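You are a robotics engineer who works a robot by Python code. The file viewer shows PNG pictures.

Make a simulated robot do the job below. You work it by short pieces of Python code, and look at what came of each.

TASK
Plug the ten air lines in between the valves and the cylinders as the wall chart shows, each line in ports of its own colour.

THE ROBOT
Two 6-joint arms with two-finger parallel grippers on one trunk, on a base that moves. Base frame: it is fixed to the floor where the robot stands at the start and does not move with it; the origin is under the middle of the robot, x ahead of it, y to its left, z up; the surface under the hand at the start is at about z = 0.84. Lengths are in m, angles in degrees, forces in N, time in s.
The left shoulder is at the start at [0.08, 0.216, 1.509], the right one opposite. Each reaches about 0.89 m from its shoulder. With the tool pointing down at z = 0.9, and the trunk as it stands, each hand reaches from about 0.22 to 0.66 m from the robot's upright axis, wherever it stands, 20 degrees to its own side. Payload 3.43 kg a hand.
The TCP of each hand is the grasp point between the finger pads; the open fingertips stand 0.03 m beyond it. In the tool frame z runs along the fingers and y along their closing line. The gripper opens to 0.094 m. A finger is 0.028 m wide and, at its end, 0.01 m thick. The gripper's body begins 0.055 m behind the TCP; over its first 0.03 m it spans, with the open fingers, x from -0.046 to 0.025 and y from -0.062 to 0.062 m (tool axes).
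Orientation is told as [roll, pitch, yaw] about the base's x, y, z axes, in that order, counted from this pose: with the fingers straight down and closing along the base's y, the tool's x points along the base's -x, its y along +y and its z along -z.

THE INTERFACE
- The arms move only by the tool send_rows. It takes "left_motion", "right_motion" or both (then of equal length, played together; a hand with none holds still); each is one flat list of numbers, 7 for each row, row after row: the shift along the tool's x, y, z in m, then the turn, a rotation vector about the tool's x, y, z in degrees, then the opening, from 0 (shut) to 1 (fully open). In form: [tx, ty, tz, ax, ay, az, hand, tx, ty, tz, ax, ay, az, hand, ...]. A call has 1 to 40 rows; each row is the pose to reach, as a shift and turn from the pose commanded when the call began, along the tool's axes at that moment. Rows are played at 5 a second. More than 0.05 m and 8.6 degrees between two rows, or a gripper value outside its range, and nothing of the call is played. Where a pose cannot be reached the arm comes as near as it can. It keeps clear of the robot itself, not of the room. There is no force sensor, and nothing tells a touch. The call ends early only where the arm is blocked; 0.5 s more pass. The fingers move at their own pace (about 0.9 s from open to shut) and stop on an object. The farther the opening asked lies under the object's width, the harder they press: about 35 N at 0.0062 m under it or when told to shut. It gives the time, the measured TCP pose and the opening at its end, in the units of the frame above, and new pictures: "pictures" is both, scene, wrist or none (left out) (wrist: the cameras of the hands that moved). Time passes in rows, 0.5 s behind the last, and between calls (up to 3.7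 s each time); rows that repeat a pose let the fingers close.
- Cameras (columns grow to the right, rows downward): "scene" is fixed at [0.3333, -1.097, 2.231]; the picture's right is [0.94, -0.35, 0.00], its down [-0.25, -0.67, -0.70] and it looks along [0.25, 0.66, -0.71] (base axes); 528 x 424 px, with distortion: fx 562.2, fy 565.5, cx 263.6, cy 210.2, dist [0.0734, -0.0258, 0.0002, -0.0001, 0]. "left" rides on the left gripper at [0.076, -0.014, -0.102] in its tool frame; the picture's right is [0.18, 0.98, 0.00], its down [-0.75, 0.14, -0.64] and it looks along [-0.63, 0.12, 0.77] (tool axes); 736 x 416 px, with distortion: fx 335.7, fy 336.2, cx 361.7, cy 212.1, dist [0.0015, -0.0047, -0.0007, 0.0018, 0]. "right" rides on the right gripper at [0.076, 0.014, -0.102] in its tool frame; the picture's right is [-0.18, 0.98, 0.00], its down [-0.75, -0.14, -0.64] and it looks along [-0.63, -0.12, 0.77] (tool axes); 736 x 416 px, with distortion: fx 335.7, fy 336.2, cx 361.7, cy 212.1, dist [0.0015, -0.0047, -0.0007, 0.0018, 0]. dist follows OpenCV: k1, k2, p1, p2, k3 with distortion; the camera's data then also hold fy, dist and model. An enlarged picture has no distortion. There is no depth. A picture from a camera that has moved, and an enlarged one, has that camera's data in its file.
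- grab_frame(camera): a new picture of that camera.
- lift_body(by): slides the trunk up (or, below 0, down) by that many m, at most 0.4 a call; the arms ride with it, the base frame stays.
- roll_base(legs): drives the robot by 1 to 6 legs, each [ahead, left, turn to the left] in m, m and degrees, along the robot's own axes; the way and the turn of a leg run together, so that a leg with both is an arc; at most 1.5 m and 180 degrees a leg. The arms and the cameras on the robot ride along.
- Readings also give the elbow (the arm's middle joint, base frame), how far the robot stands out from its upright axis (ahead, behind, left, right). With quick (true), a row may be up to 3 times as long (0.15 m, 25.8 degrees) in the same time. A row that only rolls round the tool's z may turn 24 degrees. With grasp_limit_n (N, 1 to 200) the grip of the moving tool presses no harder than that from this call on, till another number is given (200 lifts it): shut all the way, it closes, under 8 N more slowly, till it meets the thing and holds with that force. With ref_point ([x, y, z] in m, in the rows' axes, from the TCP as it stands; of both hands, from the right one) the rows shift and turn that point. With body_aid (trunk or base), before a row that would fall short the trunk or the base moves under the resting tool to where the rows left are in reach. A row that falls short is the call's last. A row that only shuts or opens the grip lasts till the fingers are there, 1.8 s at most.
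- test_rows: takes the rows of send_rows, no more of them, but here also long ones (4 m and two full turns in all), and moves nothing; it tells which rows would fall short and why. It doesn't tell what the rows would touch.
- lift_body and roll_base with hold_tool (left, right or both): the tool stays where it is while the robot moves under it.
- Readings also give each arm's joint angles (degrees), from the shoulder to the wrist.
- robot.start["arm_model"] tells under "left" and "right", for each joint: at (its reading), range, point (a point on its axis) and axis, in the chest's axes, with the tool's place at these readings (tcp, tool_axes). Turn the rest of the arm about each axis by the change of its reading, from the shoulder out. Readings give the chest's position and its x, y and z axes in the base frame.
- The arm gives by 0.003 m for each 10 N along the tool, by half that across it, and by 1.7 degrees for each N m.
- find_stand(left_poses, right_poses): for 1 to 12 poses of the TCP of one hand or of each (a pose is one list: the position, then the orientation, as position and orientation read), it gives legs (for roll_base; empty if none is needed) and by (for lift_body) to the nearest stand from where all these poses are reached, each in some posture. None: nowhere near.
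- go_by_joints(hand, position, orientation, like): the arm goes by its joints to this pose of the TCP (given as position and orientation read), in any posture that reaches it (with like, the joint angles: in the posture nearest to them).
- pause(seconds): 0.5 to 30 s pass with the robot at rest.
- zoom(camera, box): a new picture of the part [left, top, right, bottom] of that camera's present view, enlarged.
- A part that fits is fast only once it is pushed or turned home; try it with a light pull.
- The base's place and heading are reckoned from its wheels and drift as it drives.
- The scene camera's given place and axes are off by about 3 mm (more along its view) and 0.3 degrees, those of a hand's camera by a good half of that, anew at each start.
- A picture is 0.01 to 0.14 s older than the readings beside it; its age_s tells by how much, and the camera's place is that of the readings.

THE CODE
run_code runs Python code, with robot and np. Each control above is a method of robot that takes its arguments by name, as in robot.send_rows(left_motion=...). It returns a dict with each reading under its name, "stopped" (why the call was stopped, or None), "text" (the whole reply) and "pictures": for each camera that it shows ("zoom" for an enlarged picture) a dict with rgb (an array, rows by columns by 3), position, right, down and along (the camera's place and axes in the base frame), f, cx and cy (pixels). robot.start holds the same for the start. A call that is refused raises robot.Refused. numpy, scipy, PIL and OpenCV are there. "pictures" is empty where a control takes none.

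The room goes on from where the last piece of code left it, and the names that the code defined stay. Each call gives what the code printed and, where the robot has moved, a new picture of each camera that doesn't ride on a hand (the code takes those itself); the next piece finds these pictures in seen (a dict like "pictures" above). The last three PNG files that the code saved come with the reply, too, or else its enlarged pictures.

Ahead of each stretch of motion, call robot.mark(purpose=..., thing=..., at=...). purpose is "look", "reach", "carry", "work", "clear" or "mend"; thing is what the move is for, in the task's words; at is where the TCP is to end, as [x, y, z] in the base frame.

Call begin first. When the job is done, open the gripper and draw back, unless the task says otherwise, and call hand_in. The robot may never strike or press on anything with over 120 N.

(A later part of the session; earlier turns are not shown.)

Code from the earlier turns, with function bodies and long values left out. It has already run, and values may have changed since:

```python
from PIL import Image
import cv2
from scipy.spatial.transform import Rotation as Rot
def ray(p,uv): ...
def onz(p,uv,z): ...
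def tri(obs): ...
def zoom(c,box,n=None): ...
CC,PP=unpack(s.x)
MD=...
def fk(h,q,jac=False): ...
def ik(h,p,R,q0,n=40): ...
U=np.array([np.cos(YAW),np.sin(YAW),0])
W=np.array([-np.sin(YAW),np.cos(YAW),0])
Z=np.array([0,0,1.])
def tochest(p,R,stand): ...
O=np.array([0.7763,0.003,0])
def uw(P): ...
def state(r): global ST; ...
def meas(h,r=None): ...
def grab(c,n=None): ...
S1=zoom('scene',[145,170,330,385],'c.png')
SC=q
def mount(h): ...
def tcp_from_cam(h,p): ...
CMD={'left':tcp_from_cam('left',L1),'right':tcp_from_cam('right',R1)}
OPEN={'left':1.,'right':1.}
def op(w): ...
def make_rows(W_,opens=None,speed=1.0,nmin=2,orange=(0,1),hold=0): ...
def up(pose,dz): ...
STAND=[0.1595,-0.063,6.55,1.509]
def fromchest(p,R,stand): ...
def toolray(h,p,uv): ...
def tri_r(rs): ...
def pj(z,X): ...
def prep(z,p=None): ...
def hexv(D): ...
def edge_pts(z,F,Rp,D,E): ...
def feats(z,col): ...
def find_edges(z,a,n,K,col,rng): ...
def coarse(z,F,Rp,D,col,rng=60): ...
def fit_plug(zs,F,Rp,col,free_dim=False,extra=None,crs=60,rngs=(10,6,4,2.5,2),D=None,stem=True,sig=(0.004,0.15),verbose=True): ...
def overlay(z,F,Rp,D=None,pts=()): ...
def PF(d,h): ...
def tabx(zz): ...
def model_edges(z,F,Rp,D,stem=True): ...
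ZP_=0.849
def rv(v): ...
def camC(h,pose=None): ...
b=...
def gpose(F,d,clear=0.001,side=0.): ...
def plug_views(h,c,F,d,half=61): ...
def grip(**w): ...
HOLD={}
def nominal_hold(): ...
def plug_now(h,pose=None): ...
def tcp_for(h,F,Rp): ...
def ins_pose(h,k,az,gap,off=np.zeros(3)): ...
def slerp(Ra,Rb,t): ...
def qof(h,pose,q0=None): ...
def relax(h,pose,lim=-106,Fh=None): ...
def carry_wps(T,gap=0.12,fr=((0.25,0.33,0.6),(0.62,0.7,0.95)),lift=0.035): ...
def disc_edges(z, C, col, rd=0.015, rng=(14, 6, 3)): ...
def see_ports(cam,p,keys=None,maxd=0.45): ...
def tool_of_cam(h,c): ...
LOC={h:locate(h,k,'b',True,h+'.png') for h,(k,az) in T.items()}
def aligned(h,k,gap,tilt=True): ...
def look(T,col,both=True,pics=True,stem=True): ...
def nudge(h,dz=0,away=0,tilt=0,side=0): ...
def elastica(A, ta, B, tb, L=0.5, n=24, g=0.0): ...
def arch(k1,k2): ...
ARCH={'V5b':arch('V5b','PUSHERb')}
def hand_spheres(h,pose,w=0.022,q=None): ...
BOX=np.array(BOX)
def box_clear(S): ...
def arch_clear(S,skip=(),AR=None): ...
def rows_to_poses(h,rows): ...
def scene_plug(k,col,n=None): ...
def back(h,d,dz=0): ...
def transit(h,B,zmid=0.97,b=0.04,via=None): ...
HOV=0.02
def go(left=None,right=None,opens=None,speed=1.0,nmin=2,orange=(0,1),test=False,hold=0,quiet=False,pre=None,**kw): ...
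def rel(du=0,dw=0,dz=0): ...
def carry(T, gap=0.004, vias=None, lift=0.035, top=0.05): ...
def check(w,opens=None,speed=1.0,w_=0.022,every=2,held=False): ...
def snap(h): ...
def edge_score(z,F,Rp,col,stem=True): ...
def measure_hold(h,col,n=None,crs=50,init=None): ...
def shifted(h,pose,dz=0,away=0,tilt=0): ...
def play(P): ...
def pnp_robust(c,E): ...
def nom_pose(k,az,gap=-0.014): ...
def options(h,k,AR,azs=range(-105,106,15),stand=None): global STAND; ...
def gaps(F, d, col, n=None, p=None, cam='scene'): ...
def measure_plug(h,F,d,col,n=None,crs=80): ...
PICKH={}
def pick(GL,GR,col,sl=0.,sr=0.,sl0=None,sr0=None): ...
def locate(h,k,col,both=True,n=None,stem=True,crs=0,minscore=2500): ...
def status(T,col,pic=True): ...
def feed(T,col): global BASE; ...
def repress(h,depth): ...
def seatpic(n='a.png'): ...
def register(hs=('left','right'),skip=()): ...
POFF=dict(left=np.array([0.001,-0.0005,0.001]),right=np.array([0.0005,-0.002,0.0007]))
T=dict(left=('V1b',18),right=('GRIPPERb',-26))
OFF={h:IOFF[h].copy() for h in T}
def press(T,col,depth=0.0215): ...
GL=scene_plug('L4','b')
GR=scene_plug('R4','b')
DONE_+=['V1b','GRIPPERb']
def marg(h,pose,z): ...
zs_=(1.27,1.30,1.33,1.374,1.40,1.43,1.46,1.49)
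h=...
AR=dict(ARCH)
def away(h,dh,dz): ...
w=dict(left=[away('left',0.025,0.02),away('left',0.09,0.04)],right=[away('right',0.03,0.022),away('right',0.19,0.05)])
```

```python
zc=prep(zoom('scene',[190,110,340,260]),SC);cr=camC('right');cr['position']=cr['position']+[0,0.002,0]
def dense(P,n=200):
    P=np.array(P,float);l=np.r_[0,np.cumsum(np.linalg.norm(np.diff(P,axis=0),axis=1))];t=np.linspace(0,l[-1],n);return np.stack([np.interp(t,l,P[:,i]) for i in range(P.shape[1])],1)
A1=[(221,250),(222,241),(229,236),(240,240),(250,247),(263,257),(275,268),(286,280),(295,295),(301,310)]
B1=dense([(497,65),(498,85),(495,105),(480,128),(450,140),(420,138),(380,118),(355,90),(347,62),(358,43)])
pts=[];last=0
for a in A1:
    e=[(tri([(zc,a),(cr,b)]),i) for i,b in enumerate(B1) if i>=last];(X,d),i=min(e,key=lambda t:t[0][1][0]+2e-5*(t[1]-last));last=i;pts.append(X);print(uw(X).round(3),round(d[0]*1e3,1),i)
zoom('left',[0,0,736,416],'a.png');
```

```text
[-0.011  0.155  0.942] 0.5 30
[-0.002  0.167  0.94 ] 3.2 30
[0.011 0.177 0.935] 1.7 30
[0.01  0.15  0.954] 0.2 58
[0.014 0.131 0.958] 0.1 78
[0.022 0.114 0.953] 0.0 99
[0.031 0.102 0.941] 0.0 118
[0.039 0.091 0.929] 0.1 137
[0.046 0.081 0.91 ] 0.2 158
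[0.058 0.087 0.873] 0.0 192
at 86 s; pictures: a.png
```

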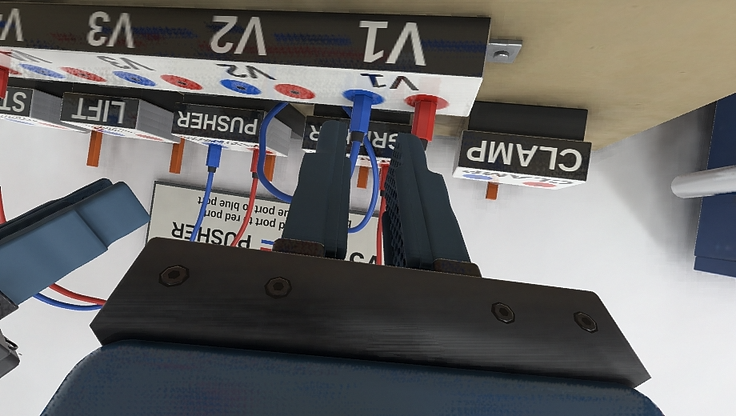

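```python
ARCH['V1b']=dense([O+rel(*p) for p in [(0,.177,.885),(0,.177,.915),(0.003,.168,.942),(.01,.15,.954),(.014,.131,.958),(.022,.114,.953),(.031,.102,.941),(.039,.091,.929),(.046,.081,.91),(.058,.087,.873),(.06,.12,.875),(.06,.14,.93),(.07,.15,.98),(.1,.14,1.0),(.125,.125,.97),(.125,.125,.91)]],60)
o,v=ray(prep(b,SC),(374,66))
for wv in (0.52,0.55): t=(wv-(o-O)@W)/(v@W);print(uw(o+t*v))
def trunk(by):
    r=state(robot.lift_body(by=by));STAND[3]+=by
    for h in CMD: CMD[h]=up(CMD[h],by);print(h,'err',((meas(h)[0]-CMD[h][0])*1000).round(1))
    print(r['stopped'],r['trunk travel left (down, up)'])
GL=(GL[0]+POFF['left'],W.copy());GR=(GR[0]+POFF['right'],-W)
robot.mark(purpose='reach',thing='blue air line for V2 to CLAMP',at=[float(x) for x in gpose(*GL)[0]])
trunk(0.056)
def transit2(h,B,zmid=0.97,via=None,A=None):
    first=[] if A is None else [A];A=A or CMD[h];B1=relax(h,up(B,0.03),-110);qa=qof(h,A)[0];qb=qof(h,B1,qa)[0];w=first
    for i,t in enumerate((0.33,0.68)):
        R=fromchest(*fk(h,qa+(qb-qa)*t),STAND)[1];p=A[0]+(B1[0]-A[0])*(t+0.08);p[2]=max(p[2],zmid-0.02*i)
        if via is not None: p=p+via[i]
        w.append(relax(h,(p,R),-107))
    return w+[B1,B]
w=dict(left=transit2('left',gpose(*GL,HOV)),right=transit2('right',gpose(*GR,HOV,0.001)))
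check(w,every=3)
```

```text
Traceback (most recent call last):
  File "code74", line 3, in <module>
    o,v=ray(prep(b,SC),(374,66))
            ~~~~^^^^^^
  File "code21", line 7, in prep
    z=dict(z)
TypeError: cannot convert dictionary update sequence element #0 to a sequence
at 86 s; pictures: none, as the robot has not moved
```

```python
o,v=ray(SC,(257.5,112.5))
for wv in (0.52,0.55): t=(wv-(o-O)@W)/(v@W);print(uw(o+t*v))
def trunk(by):
    r=state(robot.lift_body(by=by));STAND[3]+=by
    for h in CMD: CMD[h]=up(CMD[h],by);print(h,'err',((meas(h)[0]-CMD[h][0])*1000).round(1))
    print(r['stopped'],r['trunk travel left (down, up)'])
GL=(GL[0]+POFF['left'],W.copy());GR=(GR[0]+POFF['right'],-W)
robot.mark(purpose='reach',thing='blue air line for V2 to CLAMP',at=[float(x) for x in gpose(*GL)[0]])
trunk(0.056)
def transit2(h,B,zmid=0.97,via=None,A=None):
    first=[] if A is None else [A];A=A or CMD[h];B1=relax(h,up(B,0.03),-110);qa=qof(h,A)[0];qb=qof(h,B1,qa)[0];w=first
    for i,t in enumerate((0.33,0.68)):
        R=fromchest(*fk(h,qa+(qb-qa)*t),STAND)[1];p=A[0]+(B1[0]-A[0])*(t+0.08);p[2]=max(p[2],zmid-0.02*i)
        if via is not None: p=p+via[i]
        w.append(relax(h,(p,R),-107))
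    return w+[B1,B]
w=dict(left=transit2('left',gpose(*GL,HOV)),right=transit2('right',gpose(*GR,HOV,0.001)))
check(w,every=3)
```

```text
[0.1993 0.52   0.9786]
[0.2141 0.55   0.9545]
left err [ 0.1 -1.8 -0.2]
right err [-3.   1.7 -0.2]
None [-0.761, 0.079]
 0 | l m 27 box 112 arch  81 V1r | r m 35 box 140 arch 124 V1b | hands 109
 3 | l m 27 box 106 arch  89 V1r | r m 34 box 123 arch 131 V5r | hands 141
 6 | l m 28 box 101 arch 101 V1r | r m 33 box 109 arch 129 V5r | hands 186
 9 | l m 27 box  88 arch 117 V1r | r m 24 box 100 arch 117 V5r | hands 213
12 | l m 21 box  77 arch 122 V1r | r m 16 box  83 arch 115 V5r | hands 192
15 | l m 15 box  68 arch 111 V1r | r m  8 box  70 arch 109 V5r | hands 164
18 | l m 13 box  61 arch 102 V1r | r m  4 box  62 arch 103 V5r | hands 144
21 | l m 18 box  24 arch  99 V1r | r m  8 box  24 arch 101 V5r | hands 142
at 87 s; pictures: scene
```

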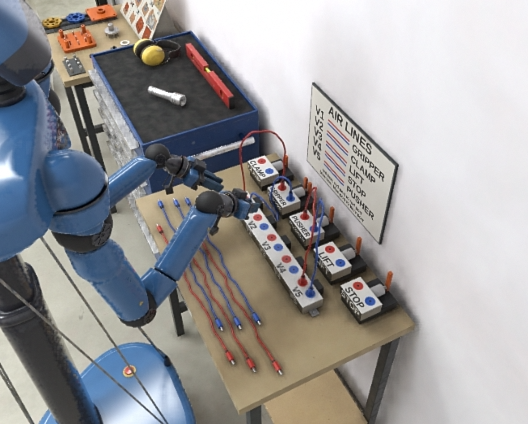

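```python
BOX[-2,4]=0.98
r=go(**w,opens=dict(right=op(0.0175)),speed=0.95)
print(GL[0],GR[0])
GL=measure_plug('left',*GL,'b','left.png');GR=measure_plug('right',*GR,'b','right.png')
```

```text
left n 23 err [ 0.5 -0.5 -0.4] [-0.2  0.1 -0.2] open 0.0207 trunk 0.079
right n 23 err [-0.4 -0.5  1.2] [ 0.1  0.1 -0. ] open 0.0177 trunk 0.079
[0.5705 0.3219 0.85  ] [ 0.6319 -0.2382  0.8497]
fit n [172, 131] of [250, 283] rms 0.21 
left plug [0.5696 0.3204 0.849 ] d [-0.1145  0.9934  0.009 ] h [-0.0037 -0.0095  0.9999]
fit n [176, 142] of [251, 284] rms 0.21 
right plug [ 0.6329 -0.2364  0.8485] d [ 0.112  -0.9936  0.0146] h [0.0082 0.0156 0.9998]
at 92 s; pictures: scene, left.png, right.png
```

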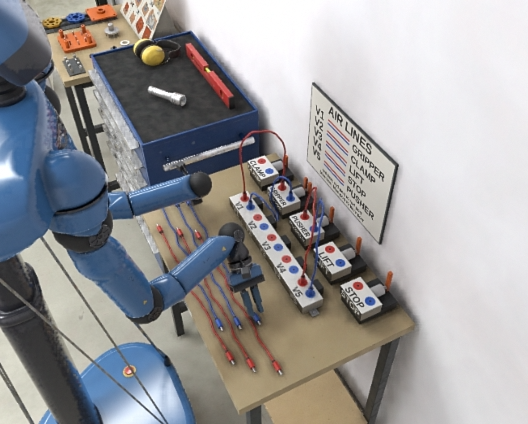

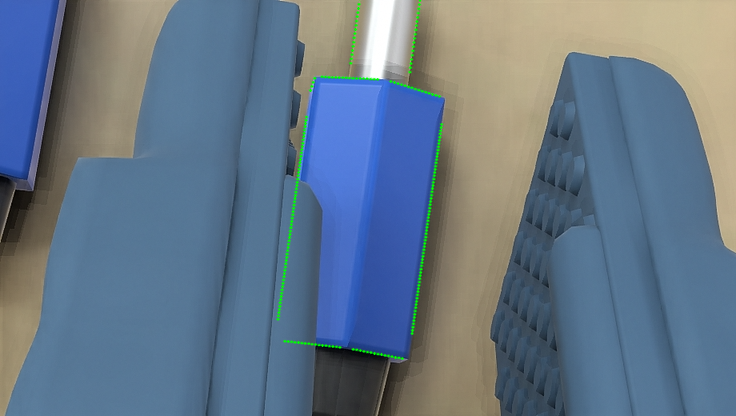

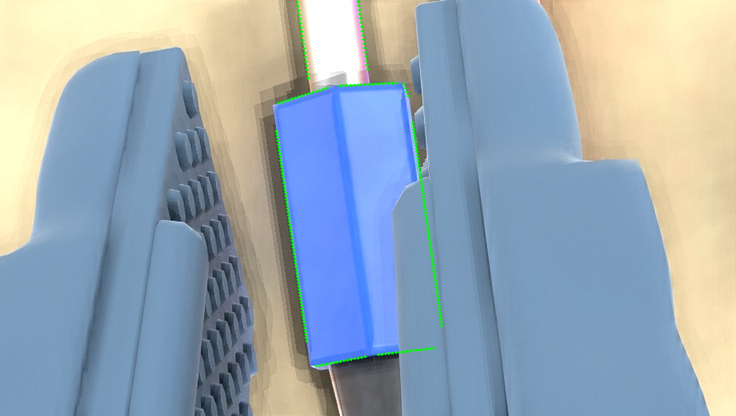

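```python
pick(GL,GR,'b',0,0.0025,sr0=0.001)
T=dict(left=('CLAMPb',45),right=('V2b',-20))
IOFF=dict(left=np.array([-.0005,.0002,.0005]),right=np.array([0,.002,.0003]))
vias=dict(left=[((-0.165,0.328,0.945),0.48),((-0.12,0.33,1.0),0.85),((-0.02,0.32,1.04),1.0),((0.10,0.29,1.015),1.0)],
          right=[((-0.165,-0.18,0.945),0.48),((-0.14,-0.085,1.0),0.85),((-0.07,0.03,1.035),1.0),((-0.015,0.072,0.985),1.0)])
w=carry(T,vias=vias)
check(w,held=True,speed=0.95)
```

```text
left open 0.0135 err [-1.6 -1.   0.8] None
fit n [148, 113] of [277, 315] rms 0.22 
left held: offset s,h,side mm [0.03 0.54 0.31] theta 50.88 yaw 0.4 roll 0.33
right open 0.0138 err [-2.5  0.5  2.1] None
fit n [149, 134] of [275, 313] rms 0.2 
right held: offset s,h,side mm [ 0.15 -1.22 -0.31] theta 50.43 yaw -0.36 roll -0.11
 0 | l m 17 box  16 arch  99 V1r | r m  9 box  14 arch 100 V5r | hands 133 | span 485 hose 161 V5r
 2 | l m 14 box  42 arch 101 V1r | r m  5 box  40 arch 103 V5r | hands 127 | span 478 hose 161 V5r
 4 | l m 12 box  59 arch 106 V1r | r m  4 box  56 arch 109 V5r | hands 144 | span 473 hose 161 V5r
 6 | l m 11 box  71 arch 118 V1r | r m  7 box  69 arch 122 V5r | hands 185 | span 467 hose 160 V1r
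 8 | l m 10 box  78 arch 135 V1r | r m 13 box  79 arch 140 V5r | hands 242 | span 461 hose 157 V1r
10 | l m 10 box  86 arch 156 V1r | r m 20 box  87 arch 150 V5r | hands 291 | span 456 hose 157 V1r
12 | l m  7 box  99 arch 172 V1r | r m 22 box 100 arch 149 V5r | hands 322 | span 450 hose 155 V1r
14 | l m  6 box 113 arch 168 V1r | r m 19 box 114 arch 149 V5r | hands 334 | span 438 hose 149 V1r
16 | l m  7 box 106 arch 160 V1r | r m 17 box 130 arch 150 V5r | hands 337 | span 418 hose 142 V1r
18 | l m  9 box 101 arch 147 V1r | r m 17 box 144 arch 156 V5r | hands 321 | span 389 hose 137 V1r
20 | l m 15 box 109 arch 112 V1r | r m 23 box 145 arch 162 V5r | hands 291 | span 327 hose 119 V1r
22 | l m 21 box 116 arch  84 V1r | r m 32 box 141 arch 122 V1b | hands 247 | span 282 hose 92 V1r
24 | l m 29 box 106 arch  77 V1r | r m 42 box 116 arch  78 V1b | hands 220 | span 255 hose 67 V1r
26 | l m 36 box  86 arch  69 V1r | r m 50 box  84 arch  48 V1b | hands 211 | span 247 hose 49 V1r
28 | l m 45 box  39 arch  62 V1r | r m 59 box  39 arch  30 V1b | hands 207 | span 242 hose 11 V1r
30 | l m 37 box   3 arch  62 V1r | r m 66 box   3 arch  33 V1b | hands 206 | span 242 hose 9 V1r
at 95 s; pictures: scene, left.png, right.png
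```

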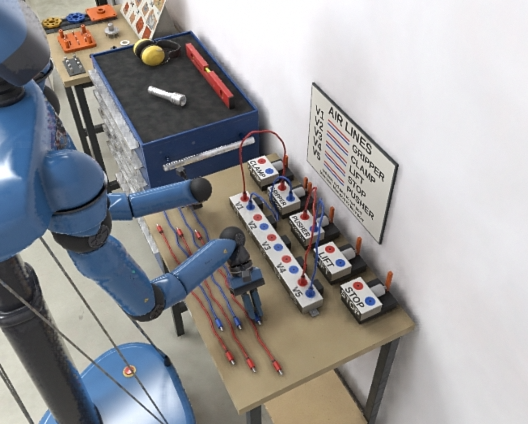

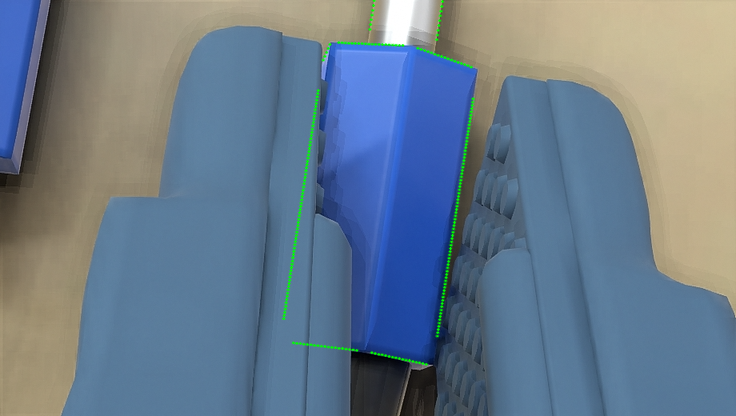

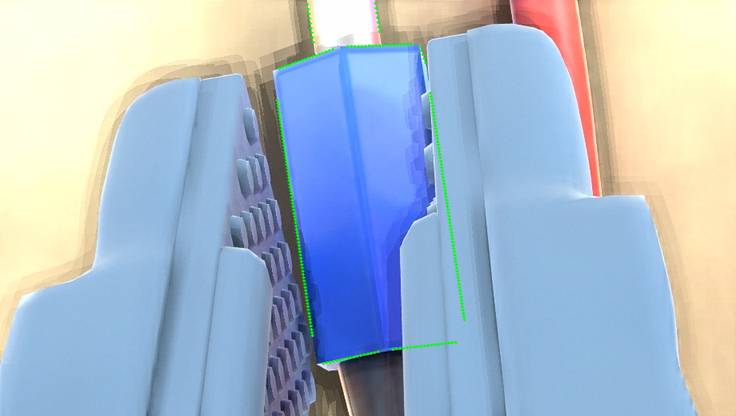

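```python
robot.mark(purpose='carry',thing='blue air line from V2 to CLAMP',at=[float(x) for x in w['left'][-1][0]])
r=go(**{h:v[:4] for h,v in w.items()},speed=0.95)
zoom('scene',[150,60,380,300],'c.png');grab('right','b.png');
```

```text
left n 24 err [ 0.2  0.9 -0.6] [-0.3 -0.1 -0.3] open 0.0135 trunk 0.079
right n 24 err [-1.3  1.8 -2.2] [-0.1 -0.4  0.1] open 0.0138 trunk 0.079
at 101 s; pictures: scene, c.png, b.png
```

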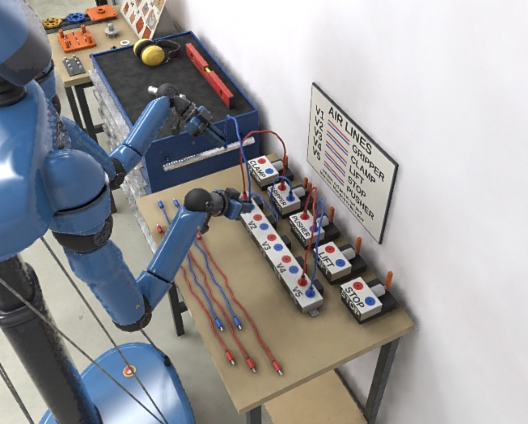

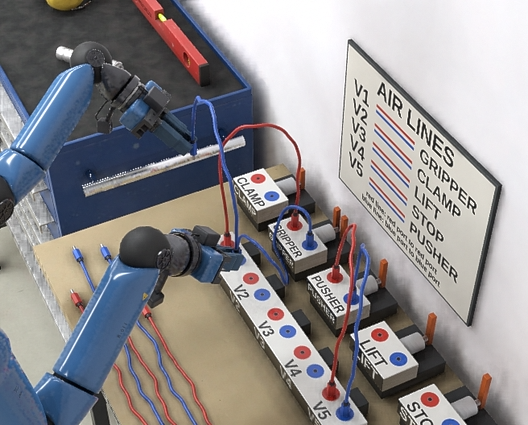

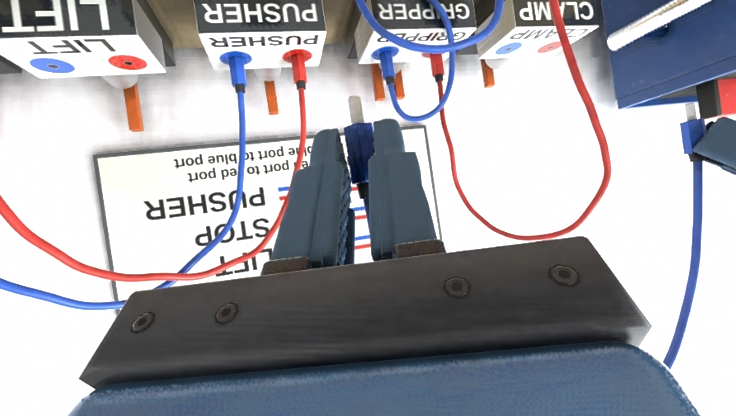

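```python
r=go(**{h:v[4:] for h,v in w.items()},speed=0.7)
OFF={h:IOFF[h].copy() for h in T}
look(T,'b')
zoom('scene',[170,80,380,290],'c.png');
```

```text
left n 10 err [ 0.2  1.  -0.5] [-0.2 -0.1 -0.3] open 0.0135 trunk 0.079
right n 10 err [-2.4  0.3 -0. ] [0.1 0.1 0.3] open 0.0138 trunk 0.079
left discs ['CLAMPr', 'CLAMPb', 'GRIPPERr', 'GRIPPERb', 'PUSHERr', 'PUSHERb'] dropped [] score 604 off mm [0.68 0.83 0.61]
right discs ['V1r', 'V1b', 'V2r', 'V2b', 'V3r', 'V3b'] dropped [] score 786 off mm [-1.5   1.91  0.33]
   side view: depth shift -0.0 mm, tilt 0, score 3667
left CLAMPb tip-port mm: toward hand -0.14 (own cam -0.08, earlier grip -0.45) side -0.95 up 4.15 tilt toward hand 0.2 side 0.1
   hold s,h,side [-0.06  0.82  0.32] theta 51.0
right V2b tip-port mm: toward hand 1.39 (own cam 0.49, earlier grip 1.39) side -0.60 up 4.04 tilt toward hand 0.0 side 0.2
   hold s,h,side [ 0.13 -1.22 -0.41] theta 50.4
at 104 s; pictures: scene, left.png, right.png, c.png
```

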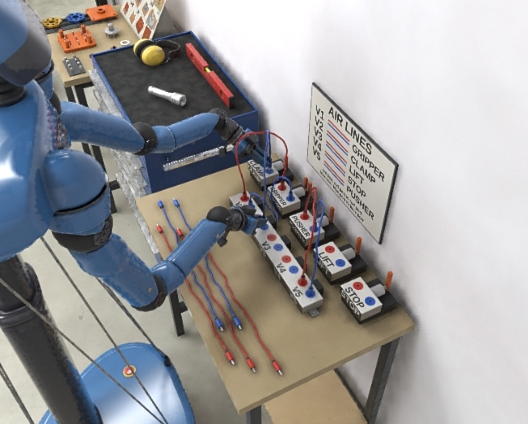

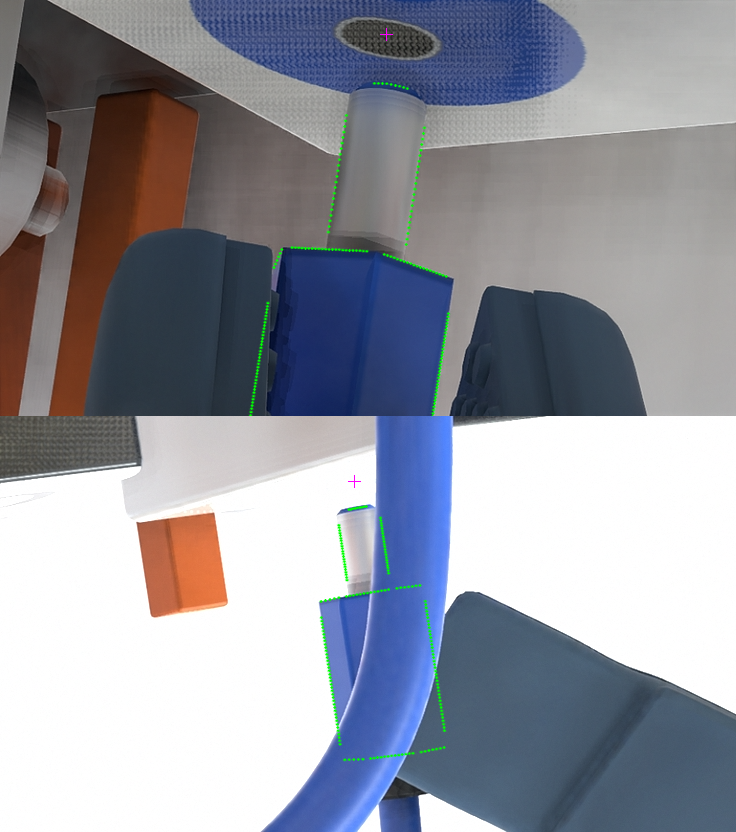

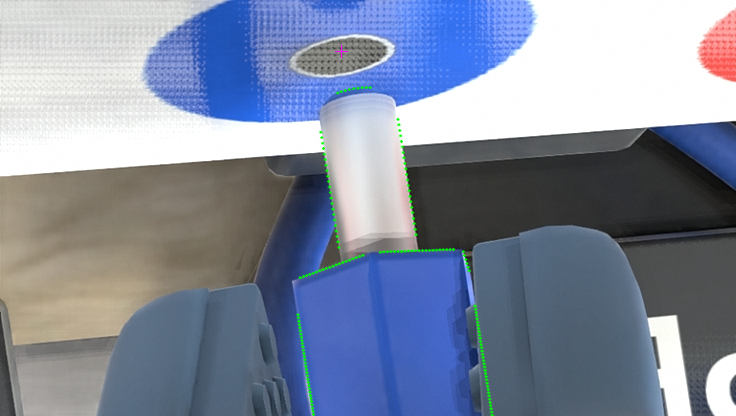

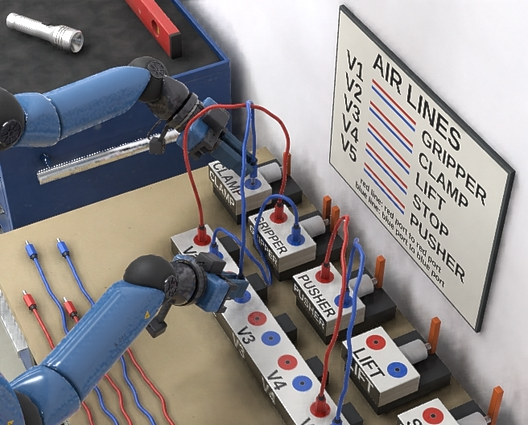

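```python
F,Rp,pose=LOC['right'];LOC['right']=(F-0.0002*Rp[:,1],Rp,pose)
feed(T,'b')
```

```text
left n 5 err [-1.1  1.1  0.6] [-0.2 -0.1 -0.1] open 0.0135 trunk 0.079
right n 5 err [-1.8  0.5  1.8] [-0.2 -0.3 -0. ] open 0.0138 trunk 0.079
left discs ['CLAMPr', 'CLAMPb', 'GRIPPERr', 'GRIPPERb'] dropped [] score 542 off mm [0.4  0.84 2.06]
right discs ['V1r', 'V1b', 'V2r', 'V2b', 'V3r', 'V3b'] dropped [] score 739 off mm [-1.08  2.16  2.06]
left CLAMPb tip (if no slip) toward 0.24 side 0.05 up -4.06 tilt 0.0 -0.1
right V2b tip (if no slip) toward -0.47 side 0.22 up -3.65 tilt -0.2 0.3
at 105 s; pictures: scene, st.png
```

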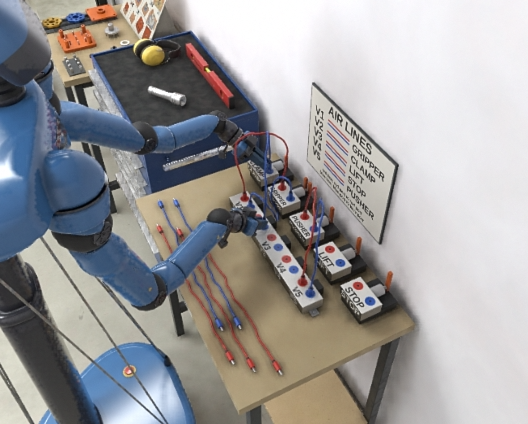

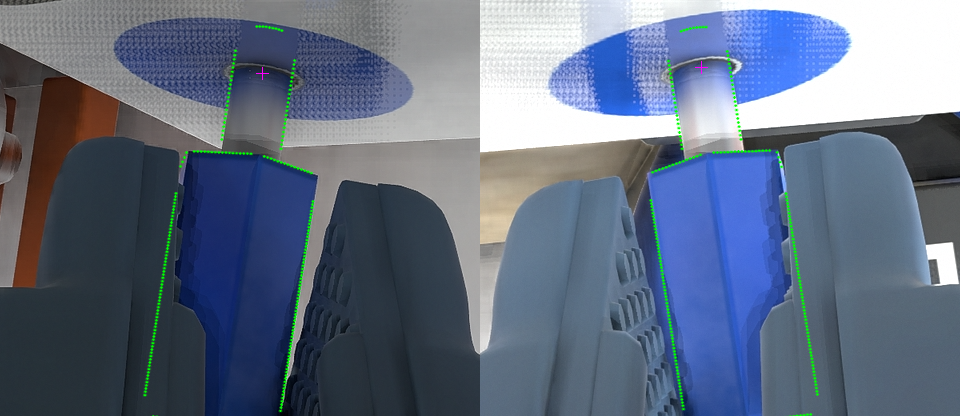

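```python
def press(T,col,depth=0.0225):
    seq=[(-0.010,0.0002,0.2),(-0.0145,0.0006,0.5),(-0.019,0.001,1.0),(-depth,0.0013,1.3),(-depth,0.0013,1.3),(-0.0155,0.0003,0.2),(-0.0114,-0.0003,-0.1)]
    play({h:[shifted(h,BASE[h],*s) for s in seq] for h in T})
    for h in T: OFF[h]=OFF[h]-0.003*Z
    status(T,col)
press(T,'b')
z=prep(zoom('scene',[145,190,233,261],'c.png'),SC)
```

```text
left err [ 0.1 -0.4 -2.3] open 0.0135 None
right err [ 0.3  1.4 -2.7] open 0.0138 None
left discs ['CLAMPr', 'GRIPPERr', 'GRIPPERb'] dropped [] score 376 off mm [ 1.21  0.15 -1.69]
right discs ['V1r', 'V1b', 'V2r', 'V3r', 'V3b'] dropped ['V2b'] score 664 off mm [-0.2   2.62 -1.95]
left CLAMPb tip (if no slip) toward -0.14 side -0.06 up -13.94 tilt 0.4 -0.2
right V2b tip (if no slip) toward -0.83 side 0.19 up -13.78 tilt 0.1 0.2
at 107 s; pictures: scene, st.png, c.png
```

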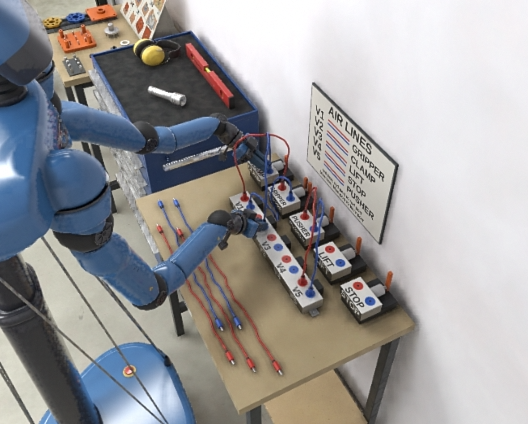

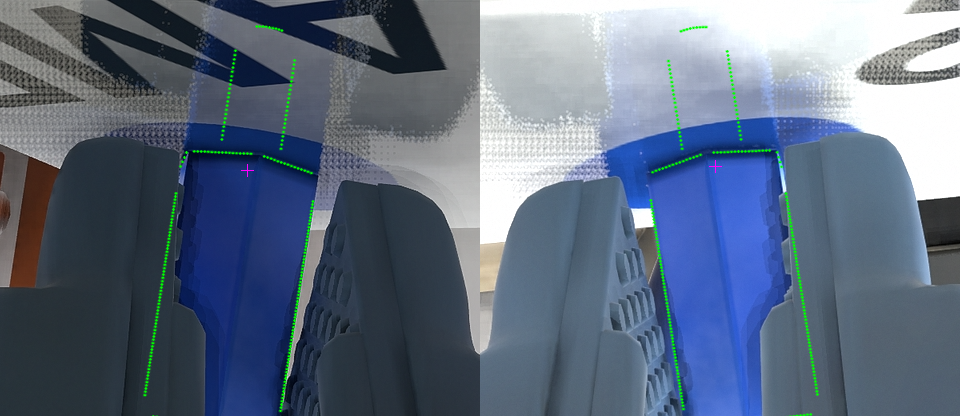

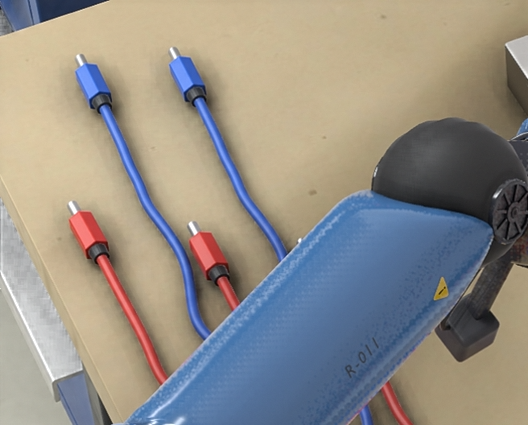

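```python
DONE_+=['V2b','CLAMPb'];ARCH['V2b']=arch('V2b','CLAMPb')
print(uw(onz(z,(300,239),ZP_)))
z1=prep(S1,SC);t5=onz(z1,(181,120),ZP_);print(uw(t5));PP['L5']=t5
F=t5-0.0138*W;ex=lambda F,R:np.r_[(F[2]-ZP_)/1e-4,R[2,0]/0.005,R[2,2]/0.01,(R[:,0]@U)/0.01]
F,Rp,_=fit_plug([z1],F,PF(W,Z),'r',None,ex,crs=8,rngs=(3,2,2));print(uw(F))
import types
zz=z1;s_=np.arange(0.03,-0.07,-0.00025);t_=np.arange(-0.05,0.05,0.00025);TT,SS=np.meshgrid(t_,s_)
X=F+SS[...,None]*W+TT[...,None]*U;X[...,2]=0.8455;uv=pj(zz,X.reshape(-1,3)).reshape(*SS.shape,2).astype(np.float32)
im=cv2.remap(np.asarray(zz['rgb']),uv[...,0],uv[...,1],cv2.INTER_LINEAR)
GR=scene_plug('R5','r');Image.fromarray(np.hstack([im,gaps(GR[0],-W,'r')])).save('a.png')
POFF=dict(left=np.array([0.0005,-0.0012,0.0005]),right=np.array([0.001,-0.001,0.]))
GL=(F+POFF['left'],W.copy());GR=(GR[0]+POFF['right'],-W)
w=dict(left=transit2('left',gpose(*GL,HOV,0.001),A=back('left',0.04,0.005),via=[rel(-0.03,0.035),rel(-0.03,0.03)]),right=transit2('right',gpose(*GR,HOV),A=back('right',0.04,0.005),via=[rel(-0.03,0.0),rel(-0.02,0)]))
check(w)
```

```text
[-0.1988  0.1908  0.849 ]
[-0.1967  0.1872  0.849 ]
fit n [58] of [59] rms 0.42 
[-0.1998  0.1762  0.849 ]
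fit n [86] of [93] rms 0.21 
R5 [ 0.6313 -0.3997  0.849 ] [-0.1892 -0.384   0.849 ] 0.016455825081793395
  s -0.016 hose centres (mm along u): []
  s -0.023 hose centres (mm along u): []
  s -0.03 hose centres (mm along u): []
 0 | l m 40 box  22 arch  14 V2b | r m 64 box  21 arch  15 V2b | hands 220
 2 | l m 42 box  36 arch  35 V2b | r m 54 box  42 arch  40 V2b | hands 243
 4 | l m 34 box  42 arch  60 V2b | r m 45 box  58 arch  76 V2b | hands 260
 6 | l m 23 box  71 arch  48 V1r | r m 37 box  80 arch 129 V2b | hands 267
 8 | l m 13 box  68 arch  54 V1r | r m 32 box  92 arch 119 V5r | hands 277
10 | l m  8 box  68 arch  69 V1r | r m 29 box  90 arch 116 V5r | hands 293
12 | l m  7 box  79 arch  75 V1r | r m 28 box  85 arch 130 V5b | hands 291
14 | l m  7 box  79 arch  92 V1r | r m 28 box  75 arch 141 V5b | hands 270
16 | l m  7 box  72 arch 116 V1r | r m 25 box  69 arch 144 V5b | hands 231
18 | l m  7 box  66 arch 137 V2b | r m 20 box  66 arch 140 V5b | hands 191
20 | l m  5 box  59 arch 140 V2b | r m 18 box  61 arch 138 V5b | hands 164
22 | l m  4 box  49 arch 137 V2b | r m 19 box  50 arch 135 V5b | hands 146
24 | l m  3 box  24 arch 127 V2b | r m 23 box  23 arch 132 V5b | hands 139
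at 107 s; pictures: a.png
```

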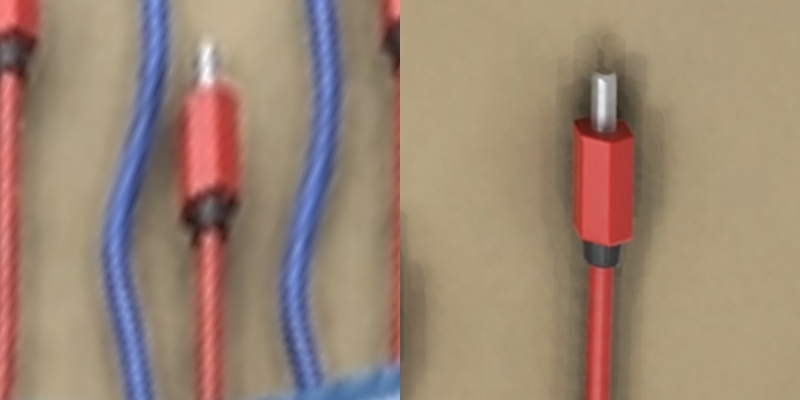

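```python
GL=(GL[0]+0.0008*U,GL[1])
w=dict(left=transit2('left',gpose(*GL,HOV,0.001),A=back('left',0.04,0.005),via=[rel(-0.035,0.045),rel(-0.035,0.03)]),right=transit2('right',gpose(*GR,HOV),A=back('right',0.04,0.005),via=[rel(-0.03,0.0),rel(-0.02,0)]))
robot.mark(purpose='reach',thing='red air line for V2 to CLAMP',at=[float(x) for x in gpose(*GL)[0]])
r=go(**w,pre=dict(left=0.021,right=0.021),speed=0.95)
print(GL[0],GR[0])
GL=measure_plug('left',*GL,'r','left.png');GR=measure_plug('right',*GR,'r','right.png')
zoom('scene',[190,100,340,260],'c.png');
```

```text
left n 27 err [-0.7 -3.5  3.4] [-0.3 -0.2 -0.1] open 0.0207 trunk 0.079
right n 27 err [-1.7  0.2 -0.5] [ 0.  -0.2  0.3] open 0.0205 trunk 0.079
[0.5593 0.1546 0.8495] [ 0.6323 -0.4007  0.849 ]
fit n [178, 142] of [247, 281] rms 0.2 
left plug [0.5598 0.1568 0.8462] d [-0.1292  0.9916  0.0039] h [ 0.0007 -0.0038  1.    ]
fit n [191, 167] of [253, 286] rms 0.25 
right plug [ 0.6335 -0.4004  0.8503] d [ 0.1197 -0.9927  0.0141] h [0.0066 0.015  0.9999]
at 113 s; pictures: scene, left.png, right.png, c.png
```

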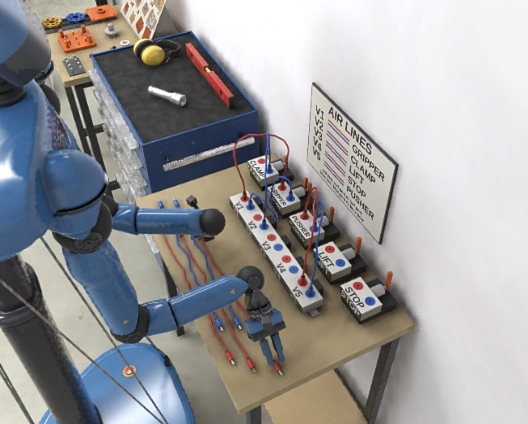

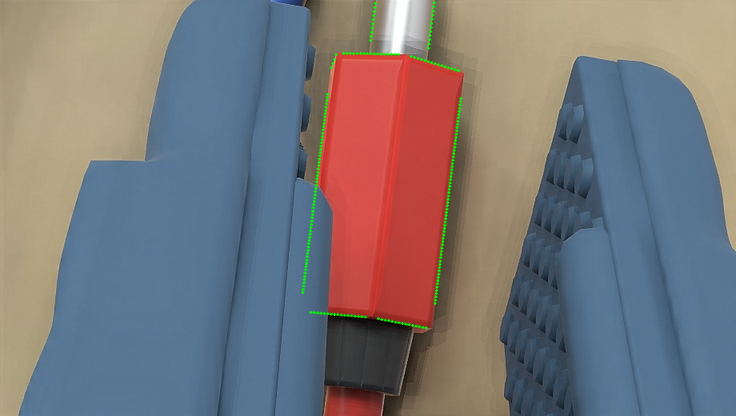

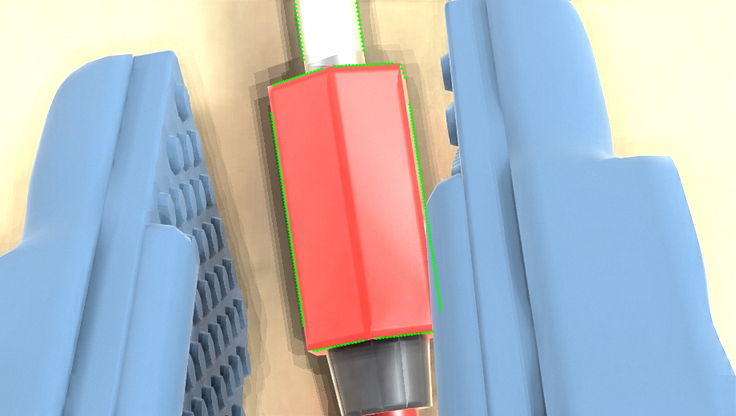

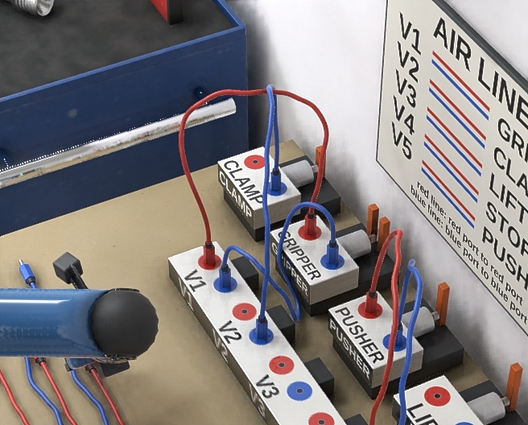

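```python
print(ST['text'])
p=grab('left');t,R=tcp_from_cam('left',p);print((t-CMD['left'][0])*1e3,np.degrees(Rot.from_matrix(R@CMD['left'][1].T).as_rotvec()))
print(qof('left',CMD['left'])[0])
```

```text
clock: 113.5
left_position: [0.5631, 0.1199, 0.8984]
left_orientation: [0.2, 39.7, -83.5]
left_opening: 0.0207
left_joint angles: [-31.5, 7.3, 0.0, 85.9, -36.1, -112.0, -66.8]
left_elbow: [0.2902, 0.1261, 1.0726]
right_position: [0.6271, -0.3692, 0.894]
right_orientation: [-0.2, 40.0, 96.6]
right_opening: 0.0205
right_joint angles: [1.6, -1.1, 0.0, 94.8, -40.0, -91.7, -93.6]
right_elbow: [0.2916, -0.2651, 1.0656]
left joints allow a turn about the tool's z of: [100.0, -230.0]
right joints allow a turn about the tool's z of: [260.0, -70.0]
trunk travel left (down, up): [-0.761, 0.079]
robot x, y, heading: [0.1628, -0.0641, 6.7]
stands out: [0.478, 0.395, 0.359, 0.387]
chest position: [0.1583, -0.0631, 1.4286]
chest axes: [[0.9935, 0.1141, 0.0001], [-0.1141, 0.9935, 0.0], [-0.0001, 0.0, 1.0]]
[ 0.0547 -1.3489  3.1926] [-0.2073 -0.1036  0.0255]
[ -31.2882    7.2483    0.       85.2101  -36.2045 -111.4222  -66.6775]
at 113 s; pictures: none, as the robot has not moved
```

```python
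GLm=(GL[0]+[0,-0.001,0.0018],GL[1])
r=go(left=gpose(*GLm,0.0075,0.002),right=gpose(*GR,0.0075),nmin=2)
GL=measure_plug('left',*GLm,'r','left.png');GR=measure_plug('right',*GR,'r','right.png');print(ST['left_joint angles'],qof('left',CMD['left'])[0])
```

```text
left n 2 err [-2.1 -2.   0.8] [-0.2 -0.  -0. ] open 0.0207 trunk 0.079
right n 2 err [-0.6 -0.1 -0.4] [ 0.  -0.1 -0.2] open 0.0205 trunk 0.079
fit n [190, 140] of [265, 303] rms 0.2 
left plug [0.5608 0.1566 0.8482] d [-0.1295  0.9916  0.0035] h [ 0.0005 -0.0035  1.    ]
fit n [193, 166] of [267, 304] rms 0.23 
right plug [ 0.6327 -0.4004  0.85  ] d [ 0.1275 -0.9917  0.0134] h [0.0009 0.0136 0.9999]
[-31.1, 7.9, 0.0, 82.2, -35.3, -109.9, -64.5] [ -30.8235    8.0127    0.       81.7235  -35.464  -109.5195  -64.5271]
at 114 s; pictures: scene, left.png, right.png
```

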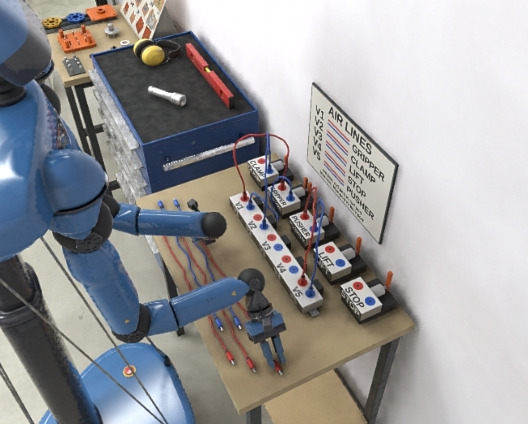

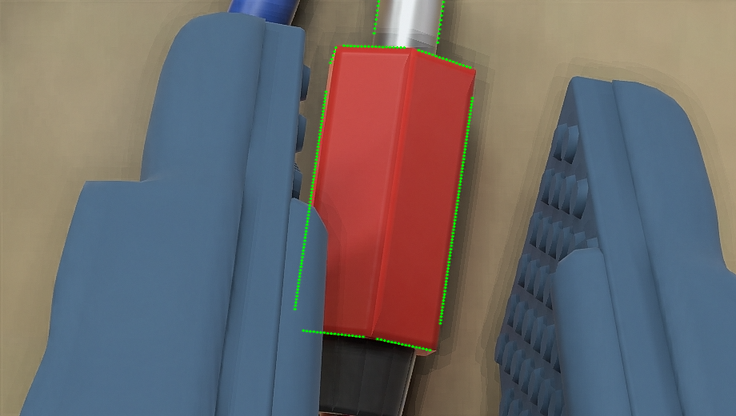

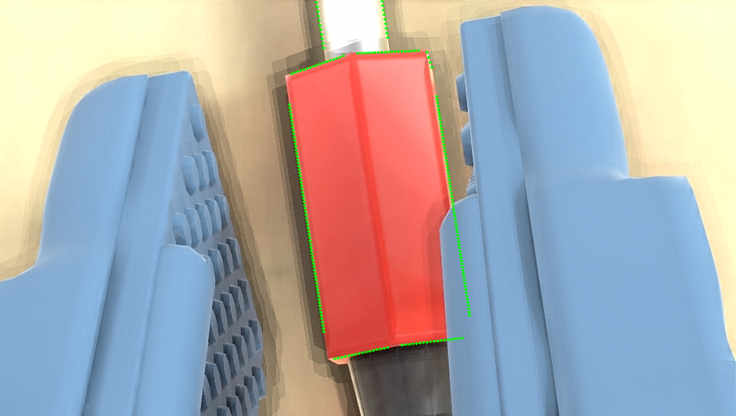

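```python
def pick(GL,GR,col,sl=0.,sr=0.,sl0=None,sr0=None,low=False):
    w=dict(left=[gpose(*GL,0.007,sl if sl0 is None else sl0),gpose(*GL,0.0004,sl)],right=[gpose(*GR,0.007,sr if sr0 is None else sr0),gpose(*GR,0.0002,sr)])
    if low: w={h:v[1:] for h,v in w.items()}
    rows=make_rows(w,None,1.0,2 if low else 4)
    rows={h:np.vstack([v,v[-1],np.r_[v[-1,:6],0]]) for h,v in rows.items()}
    args={h+'_motion':[float(x) for x in v.ravel()] for h,v in rows.items()}
    t=robot.test_rows(**args);assert 'short' not in t['text'],t['text']
    r=state(robot.send_rows(**args))
    for h in w:
        CMD[h]=w[h][-1];OPEN[h]=0.;print(h,'open',r[h+'_opening'],'err',((meas(h)[0]-CMD[h][0])*1000).round(1),r['stopped'])
        PICKH[h]=measure_hold(h,col,h+'.png',init=nominal_hold())
pick(GL,GR,'r',0.003,0,low=True)
ARCH['V1r']=dense([O+rel(*p) for p in [(0,.223,.885),(0,.223,.92),(-.015,.225,.98),(-.03,.225,1.05),(-.01,.22,1.11),(.06,.205,1.115),(.125,.19,1.09),(.145,.185,1.03),(.13,.185,.96),(.125,.185,.91)]],60)
T=dict(left=('CLAMPr',36),right=('V2r',-10))
IOFF=dict(left=np.array([.0005,.0008,.0005]),right=np.array([-0.0012,.002,.0003]))
vias=dict(left=[((-0.2,0.225,0.945),0.48),((-0.15,0.30,1.0),0.85),((-0.03,0.355,1.035),1.0),((0.10,0.348,1.015),1.0)],
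          right=[((-0.2,-0.283,0.945),0.48),((-0.17,-0.115,1.0),0.85),((-0.10,0.06,1.03),1.0),((-0.025,0.121,0.975),1.0)])
w=carry(T,vias=vias)
check(w,held=True,speed=0.95)
```

```text
left open 0.0138 err [-0.3 -2.5  0. ] None
fit n [153, 105] of [282, 319] rms 0.33 
left held: offset s,h,side mm [-0.24  1.36  0.75] theta 50.24 yaw 1.65 roll 3.96
right open 0.0133 err [-1.3  1.1 -1.8] None
fit n [150, 130] of [279, 315] rms 0.27 
right held: offset s,h,side mm [-0.28  0.43  0.16] theta 51.37 yaw 0.73 roll -1.87
 0 | l m  5 box  16 arch 126 V2b | r m 23 box  17 arch 132 V5b | hands 137 | span 487 hose 184 V5b
 2 | l m  3 box  41 arch 134 V2b | r m 19 box  40 arch 132 V5b | hands 138 | span 477 hose 183 V5b
 4 | l m  2 box  55 arch 140 V2b | r m 18 box  54 arch 140 V5b | hands 150 | span 469 hose 182 V5b
 6 | l m  3 box  67 arch 142 V1r | r m 20 box  65 arch 155 V5b | hands 178 | span 464 hose 178 V5r
 8 | l m  4 box  74 arch 130 V1r | r m 26 box  75 arch 175 V5b | hands 220 | span 461 hose 176 V5r
10 | l m  7 box  80 arch 122 V1r | r m 24 box  83 arch 196 V5b | hands 269 | span 458 hose 178 V5r
12 | l m  9 box  89 arch 125 V1r | r m 21 box  92 arch 192 V5b | hands 304 | span 455 hose 176 V1r
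14 | l m  9 box 102 arch 134 V1r | r m 18 box 104 arch 183 V5b | hands 321 | span 447 hose 158 V1r
16 | l m  9 box 116 arch 144 V1r | r m 15 box 117 arch 177 V5b | hands 325 | span 433 hose 138 V1r
18 | l m  8 box 131 arch 135 V1r | r m 14 box 132 arch 171 V5r | hands 314 | span 415 hose 122 V1r
20 | l m 10 box 142 arch 128 V1r | r m 15 box 146 arch 174 V5r | hands 289 | span 393 hose 118 V1r
22 | l m 15 box 121 arch 118 V1r | r m 19 box 159 arch 180 V2b | hands 261 | span 358 hose 112 V1r
24 | l m 22 box 110 arch 113 V1r | r m 28 box 152 arch 121 V2b | hands 231 | span 318 hose 117 V1r
26 | l m 27 box 108 arch 114 V1r | r m 38 box 136 arch  80 V2b | hands 198 | span 284 hose 91 V2b
28 | l m 34 box 103 arch  81 V2b | r m 47 box 104 arch  45 V2b | hands 166 | span 264 hose 52 V2b
30 | l m 41 box  85 arch  60 V2b | r m 54 box  73 arch  25 V1b | hands 161 | span 261 hose 32 V2b
32 | l m 49 box  39 arch  44 V2b | r m 61 box  37 arch   8 V1b | hands 169 | span 253 hose 12 V1b
34 | l m 44 box   3 arch  42 V2b | r m 66 box   3 arch  21 V2b | hands 179 | span 252 hose 3 V1r
at 116 s; pictures: scene, left.png, right.png
```

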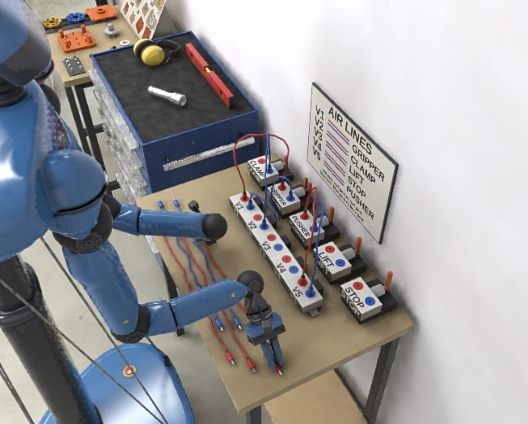

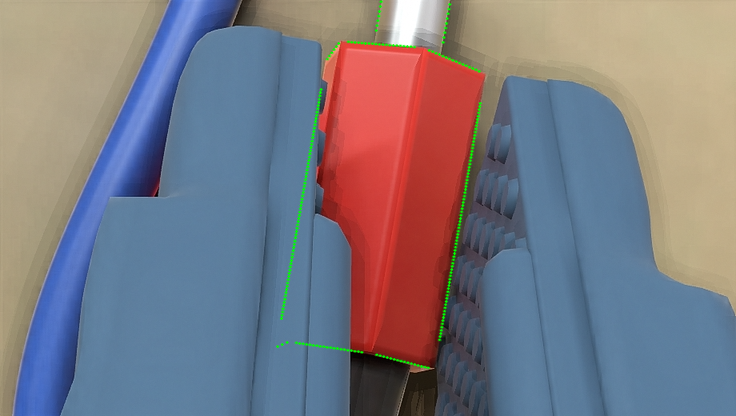

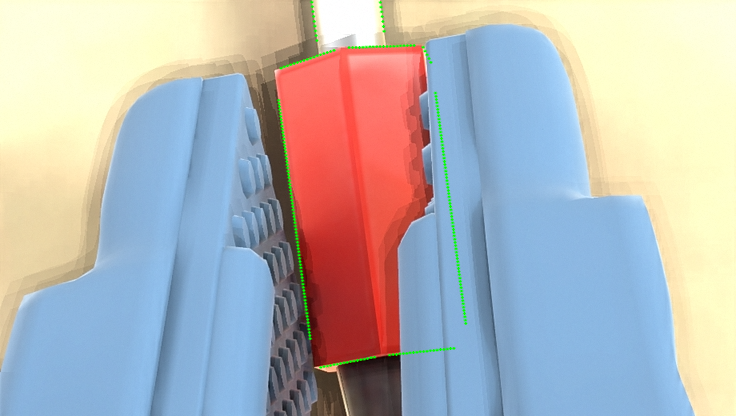

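```python
vias['right'][3]=((-0.035,0.121,0.955),1.0)
w=carry(T,vias=vias);w['left'][0]=relax('left',w['left'][0],-107,HOLD['left'][0]);w['right'][-2]=(w['right'][-2][0]-0.006*U,w['right'][-2][1])
robot.mark(purpose='carry',thing='red air line from V2 to CLAMP',at=[float(x) for x in w['left'][-1][0]])
r=go(**{h:v[:4] for h,v in w.items()},speed=0.95)
zoom('scene',[150,60,380,300],'c.png');
```

```text
left n 29 err [-1.9 -1.9  1.3] [-0.2  0.1  0.2] open 0.0138 trunk 0.079
right n 29 err [-0.7  0.6  0.7] [-0.2 -0.2  0.2] open 0.0134 trunk 0.079
at 122 s; pictures: scene, c.png
```

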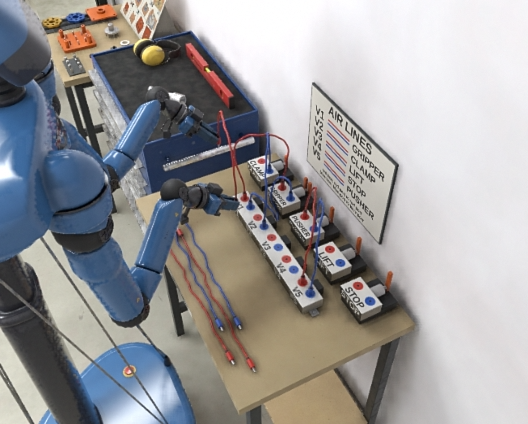

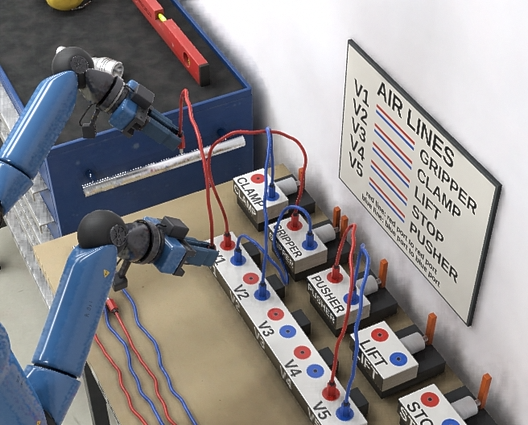

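```python
r=go(**{h:v[4:] for h,v in w.items()},speed=0.7)
OFF={h:IOFF[h].copy() for h in T}
look(T,'r')
zoom('scene',[170,80,380,290],'c.png');
```

```text
left n 11 err [ 0.7 -2.5  0.1] [-0.2  0.1  0.2] open 0.0138 trunk 0.079
right n 11 err [-1.3  2.3 -0.2] [-0.2 -0.2  0.2] open 0.0134 trunk 0.079
left discs ['CLAMPr', 'CLAMPb', 'GRIPPERr', 'GRIPPERb', 'PUSHERr'] dropped [] score 595 off mm [ 1.25 -1.3   1.36]
right discs ['V1r', 'V1b', 'V2r', 'V2b', 'V3r', 'V3b'] dropped [] score 628 off mm [-1.44  2.89  0.92]
   side view: depth shift 1.2 mm, tilt 3, score 3883
left CLAMPr tip-port mm: toward hand -1.57 (own cam -1.47, earlier grip -1.44) side 2.18 up 4.43 tilt toward hand 1.2 side 3.3
   hold s,h,side [0.09 0.98 1.04] theta 51.3
right V2r tip-port mm: toward hand -0.14 (own cam -0.45, earlier grip -0.15) side -0.55 up 4.73 tilt toward hand -0.1 side 0.8
   hold s,h,side [-0.31  0.44  0.  ] theta 51.4
at 125 s; pictures: scene, left.png, right.png, c.png
```

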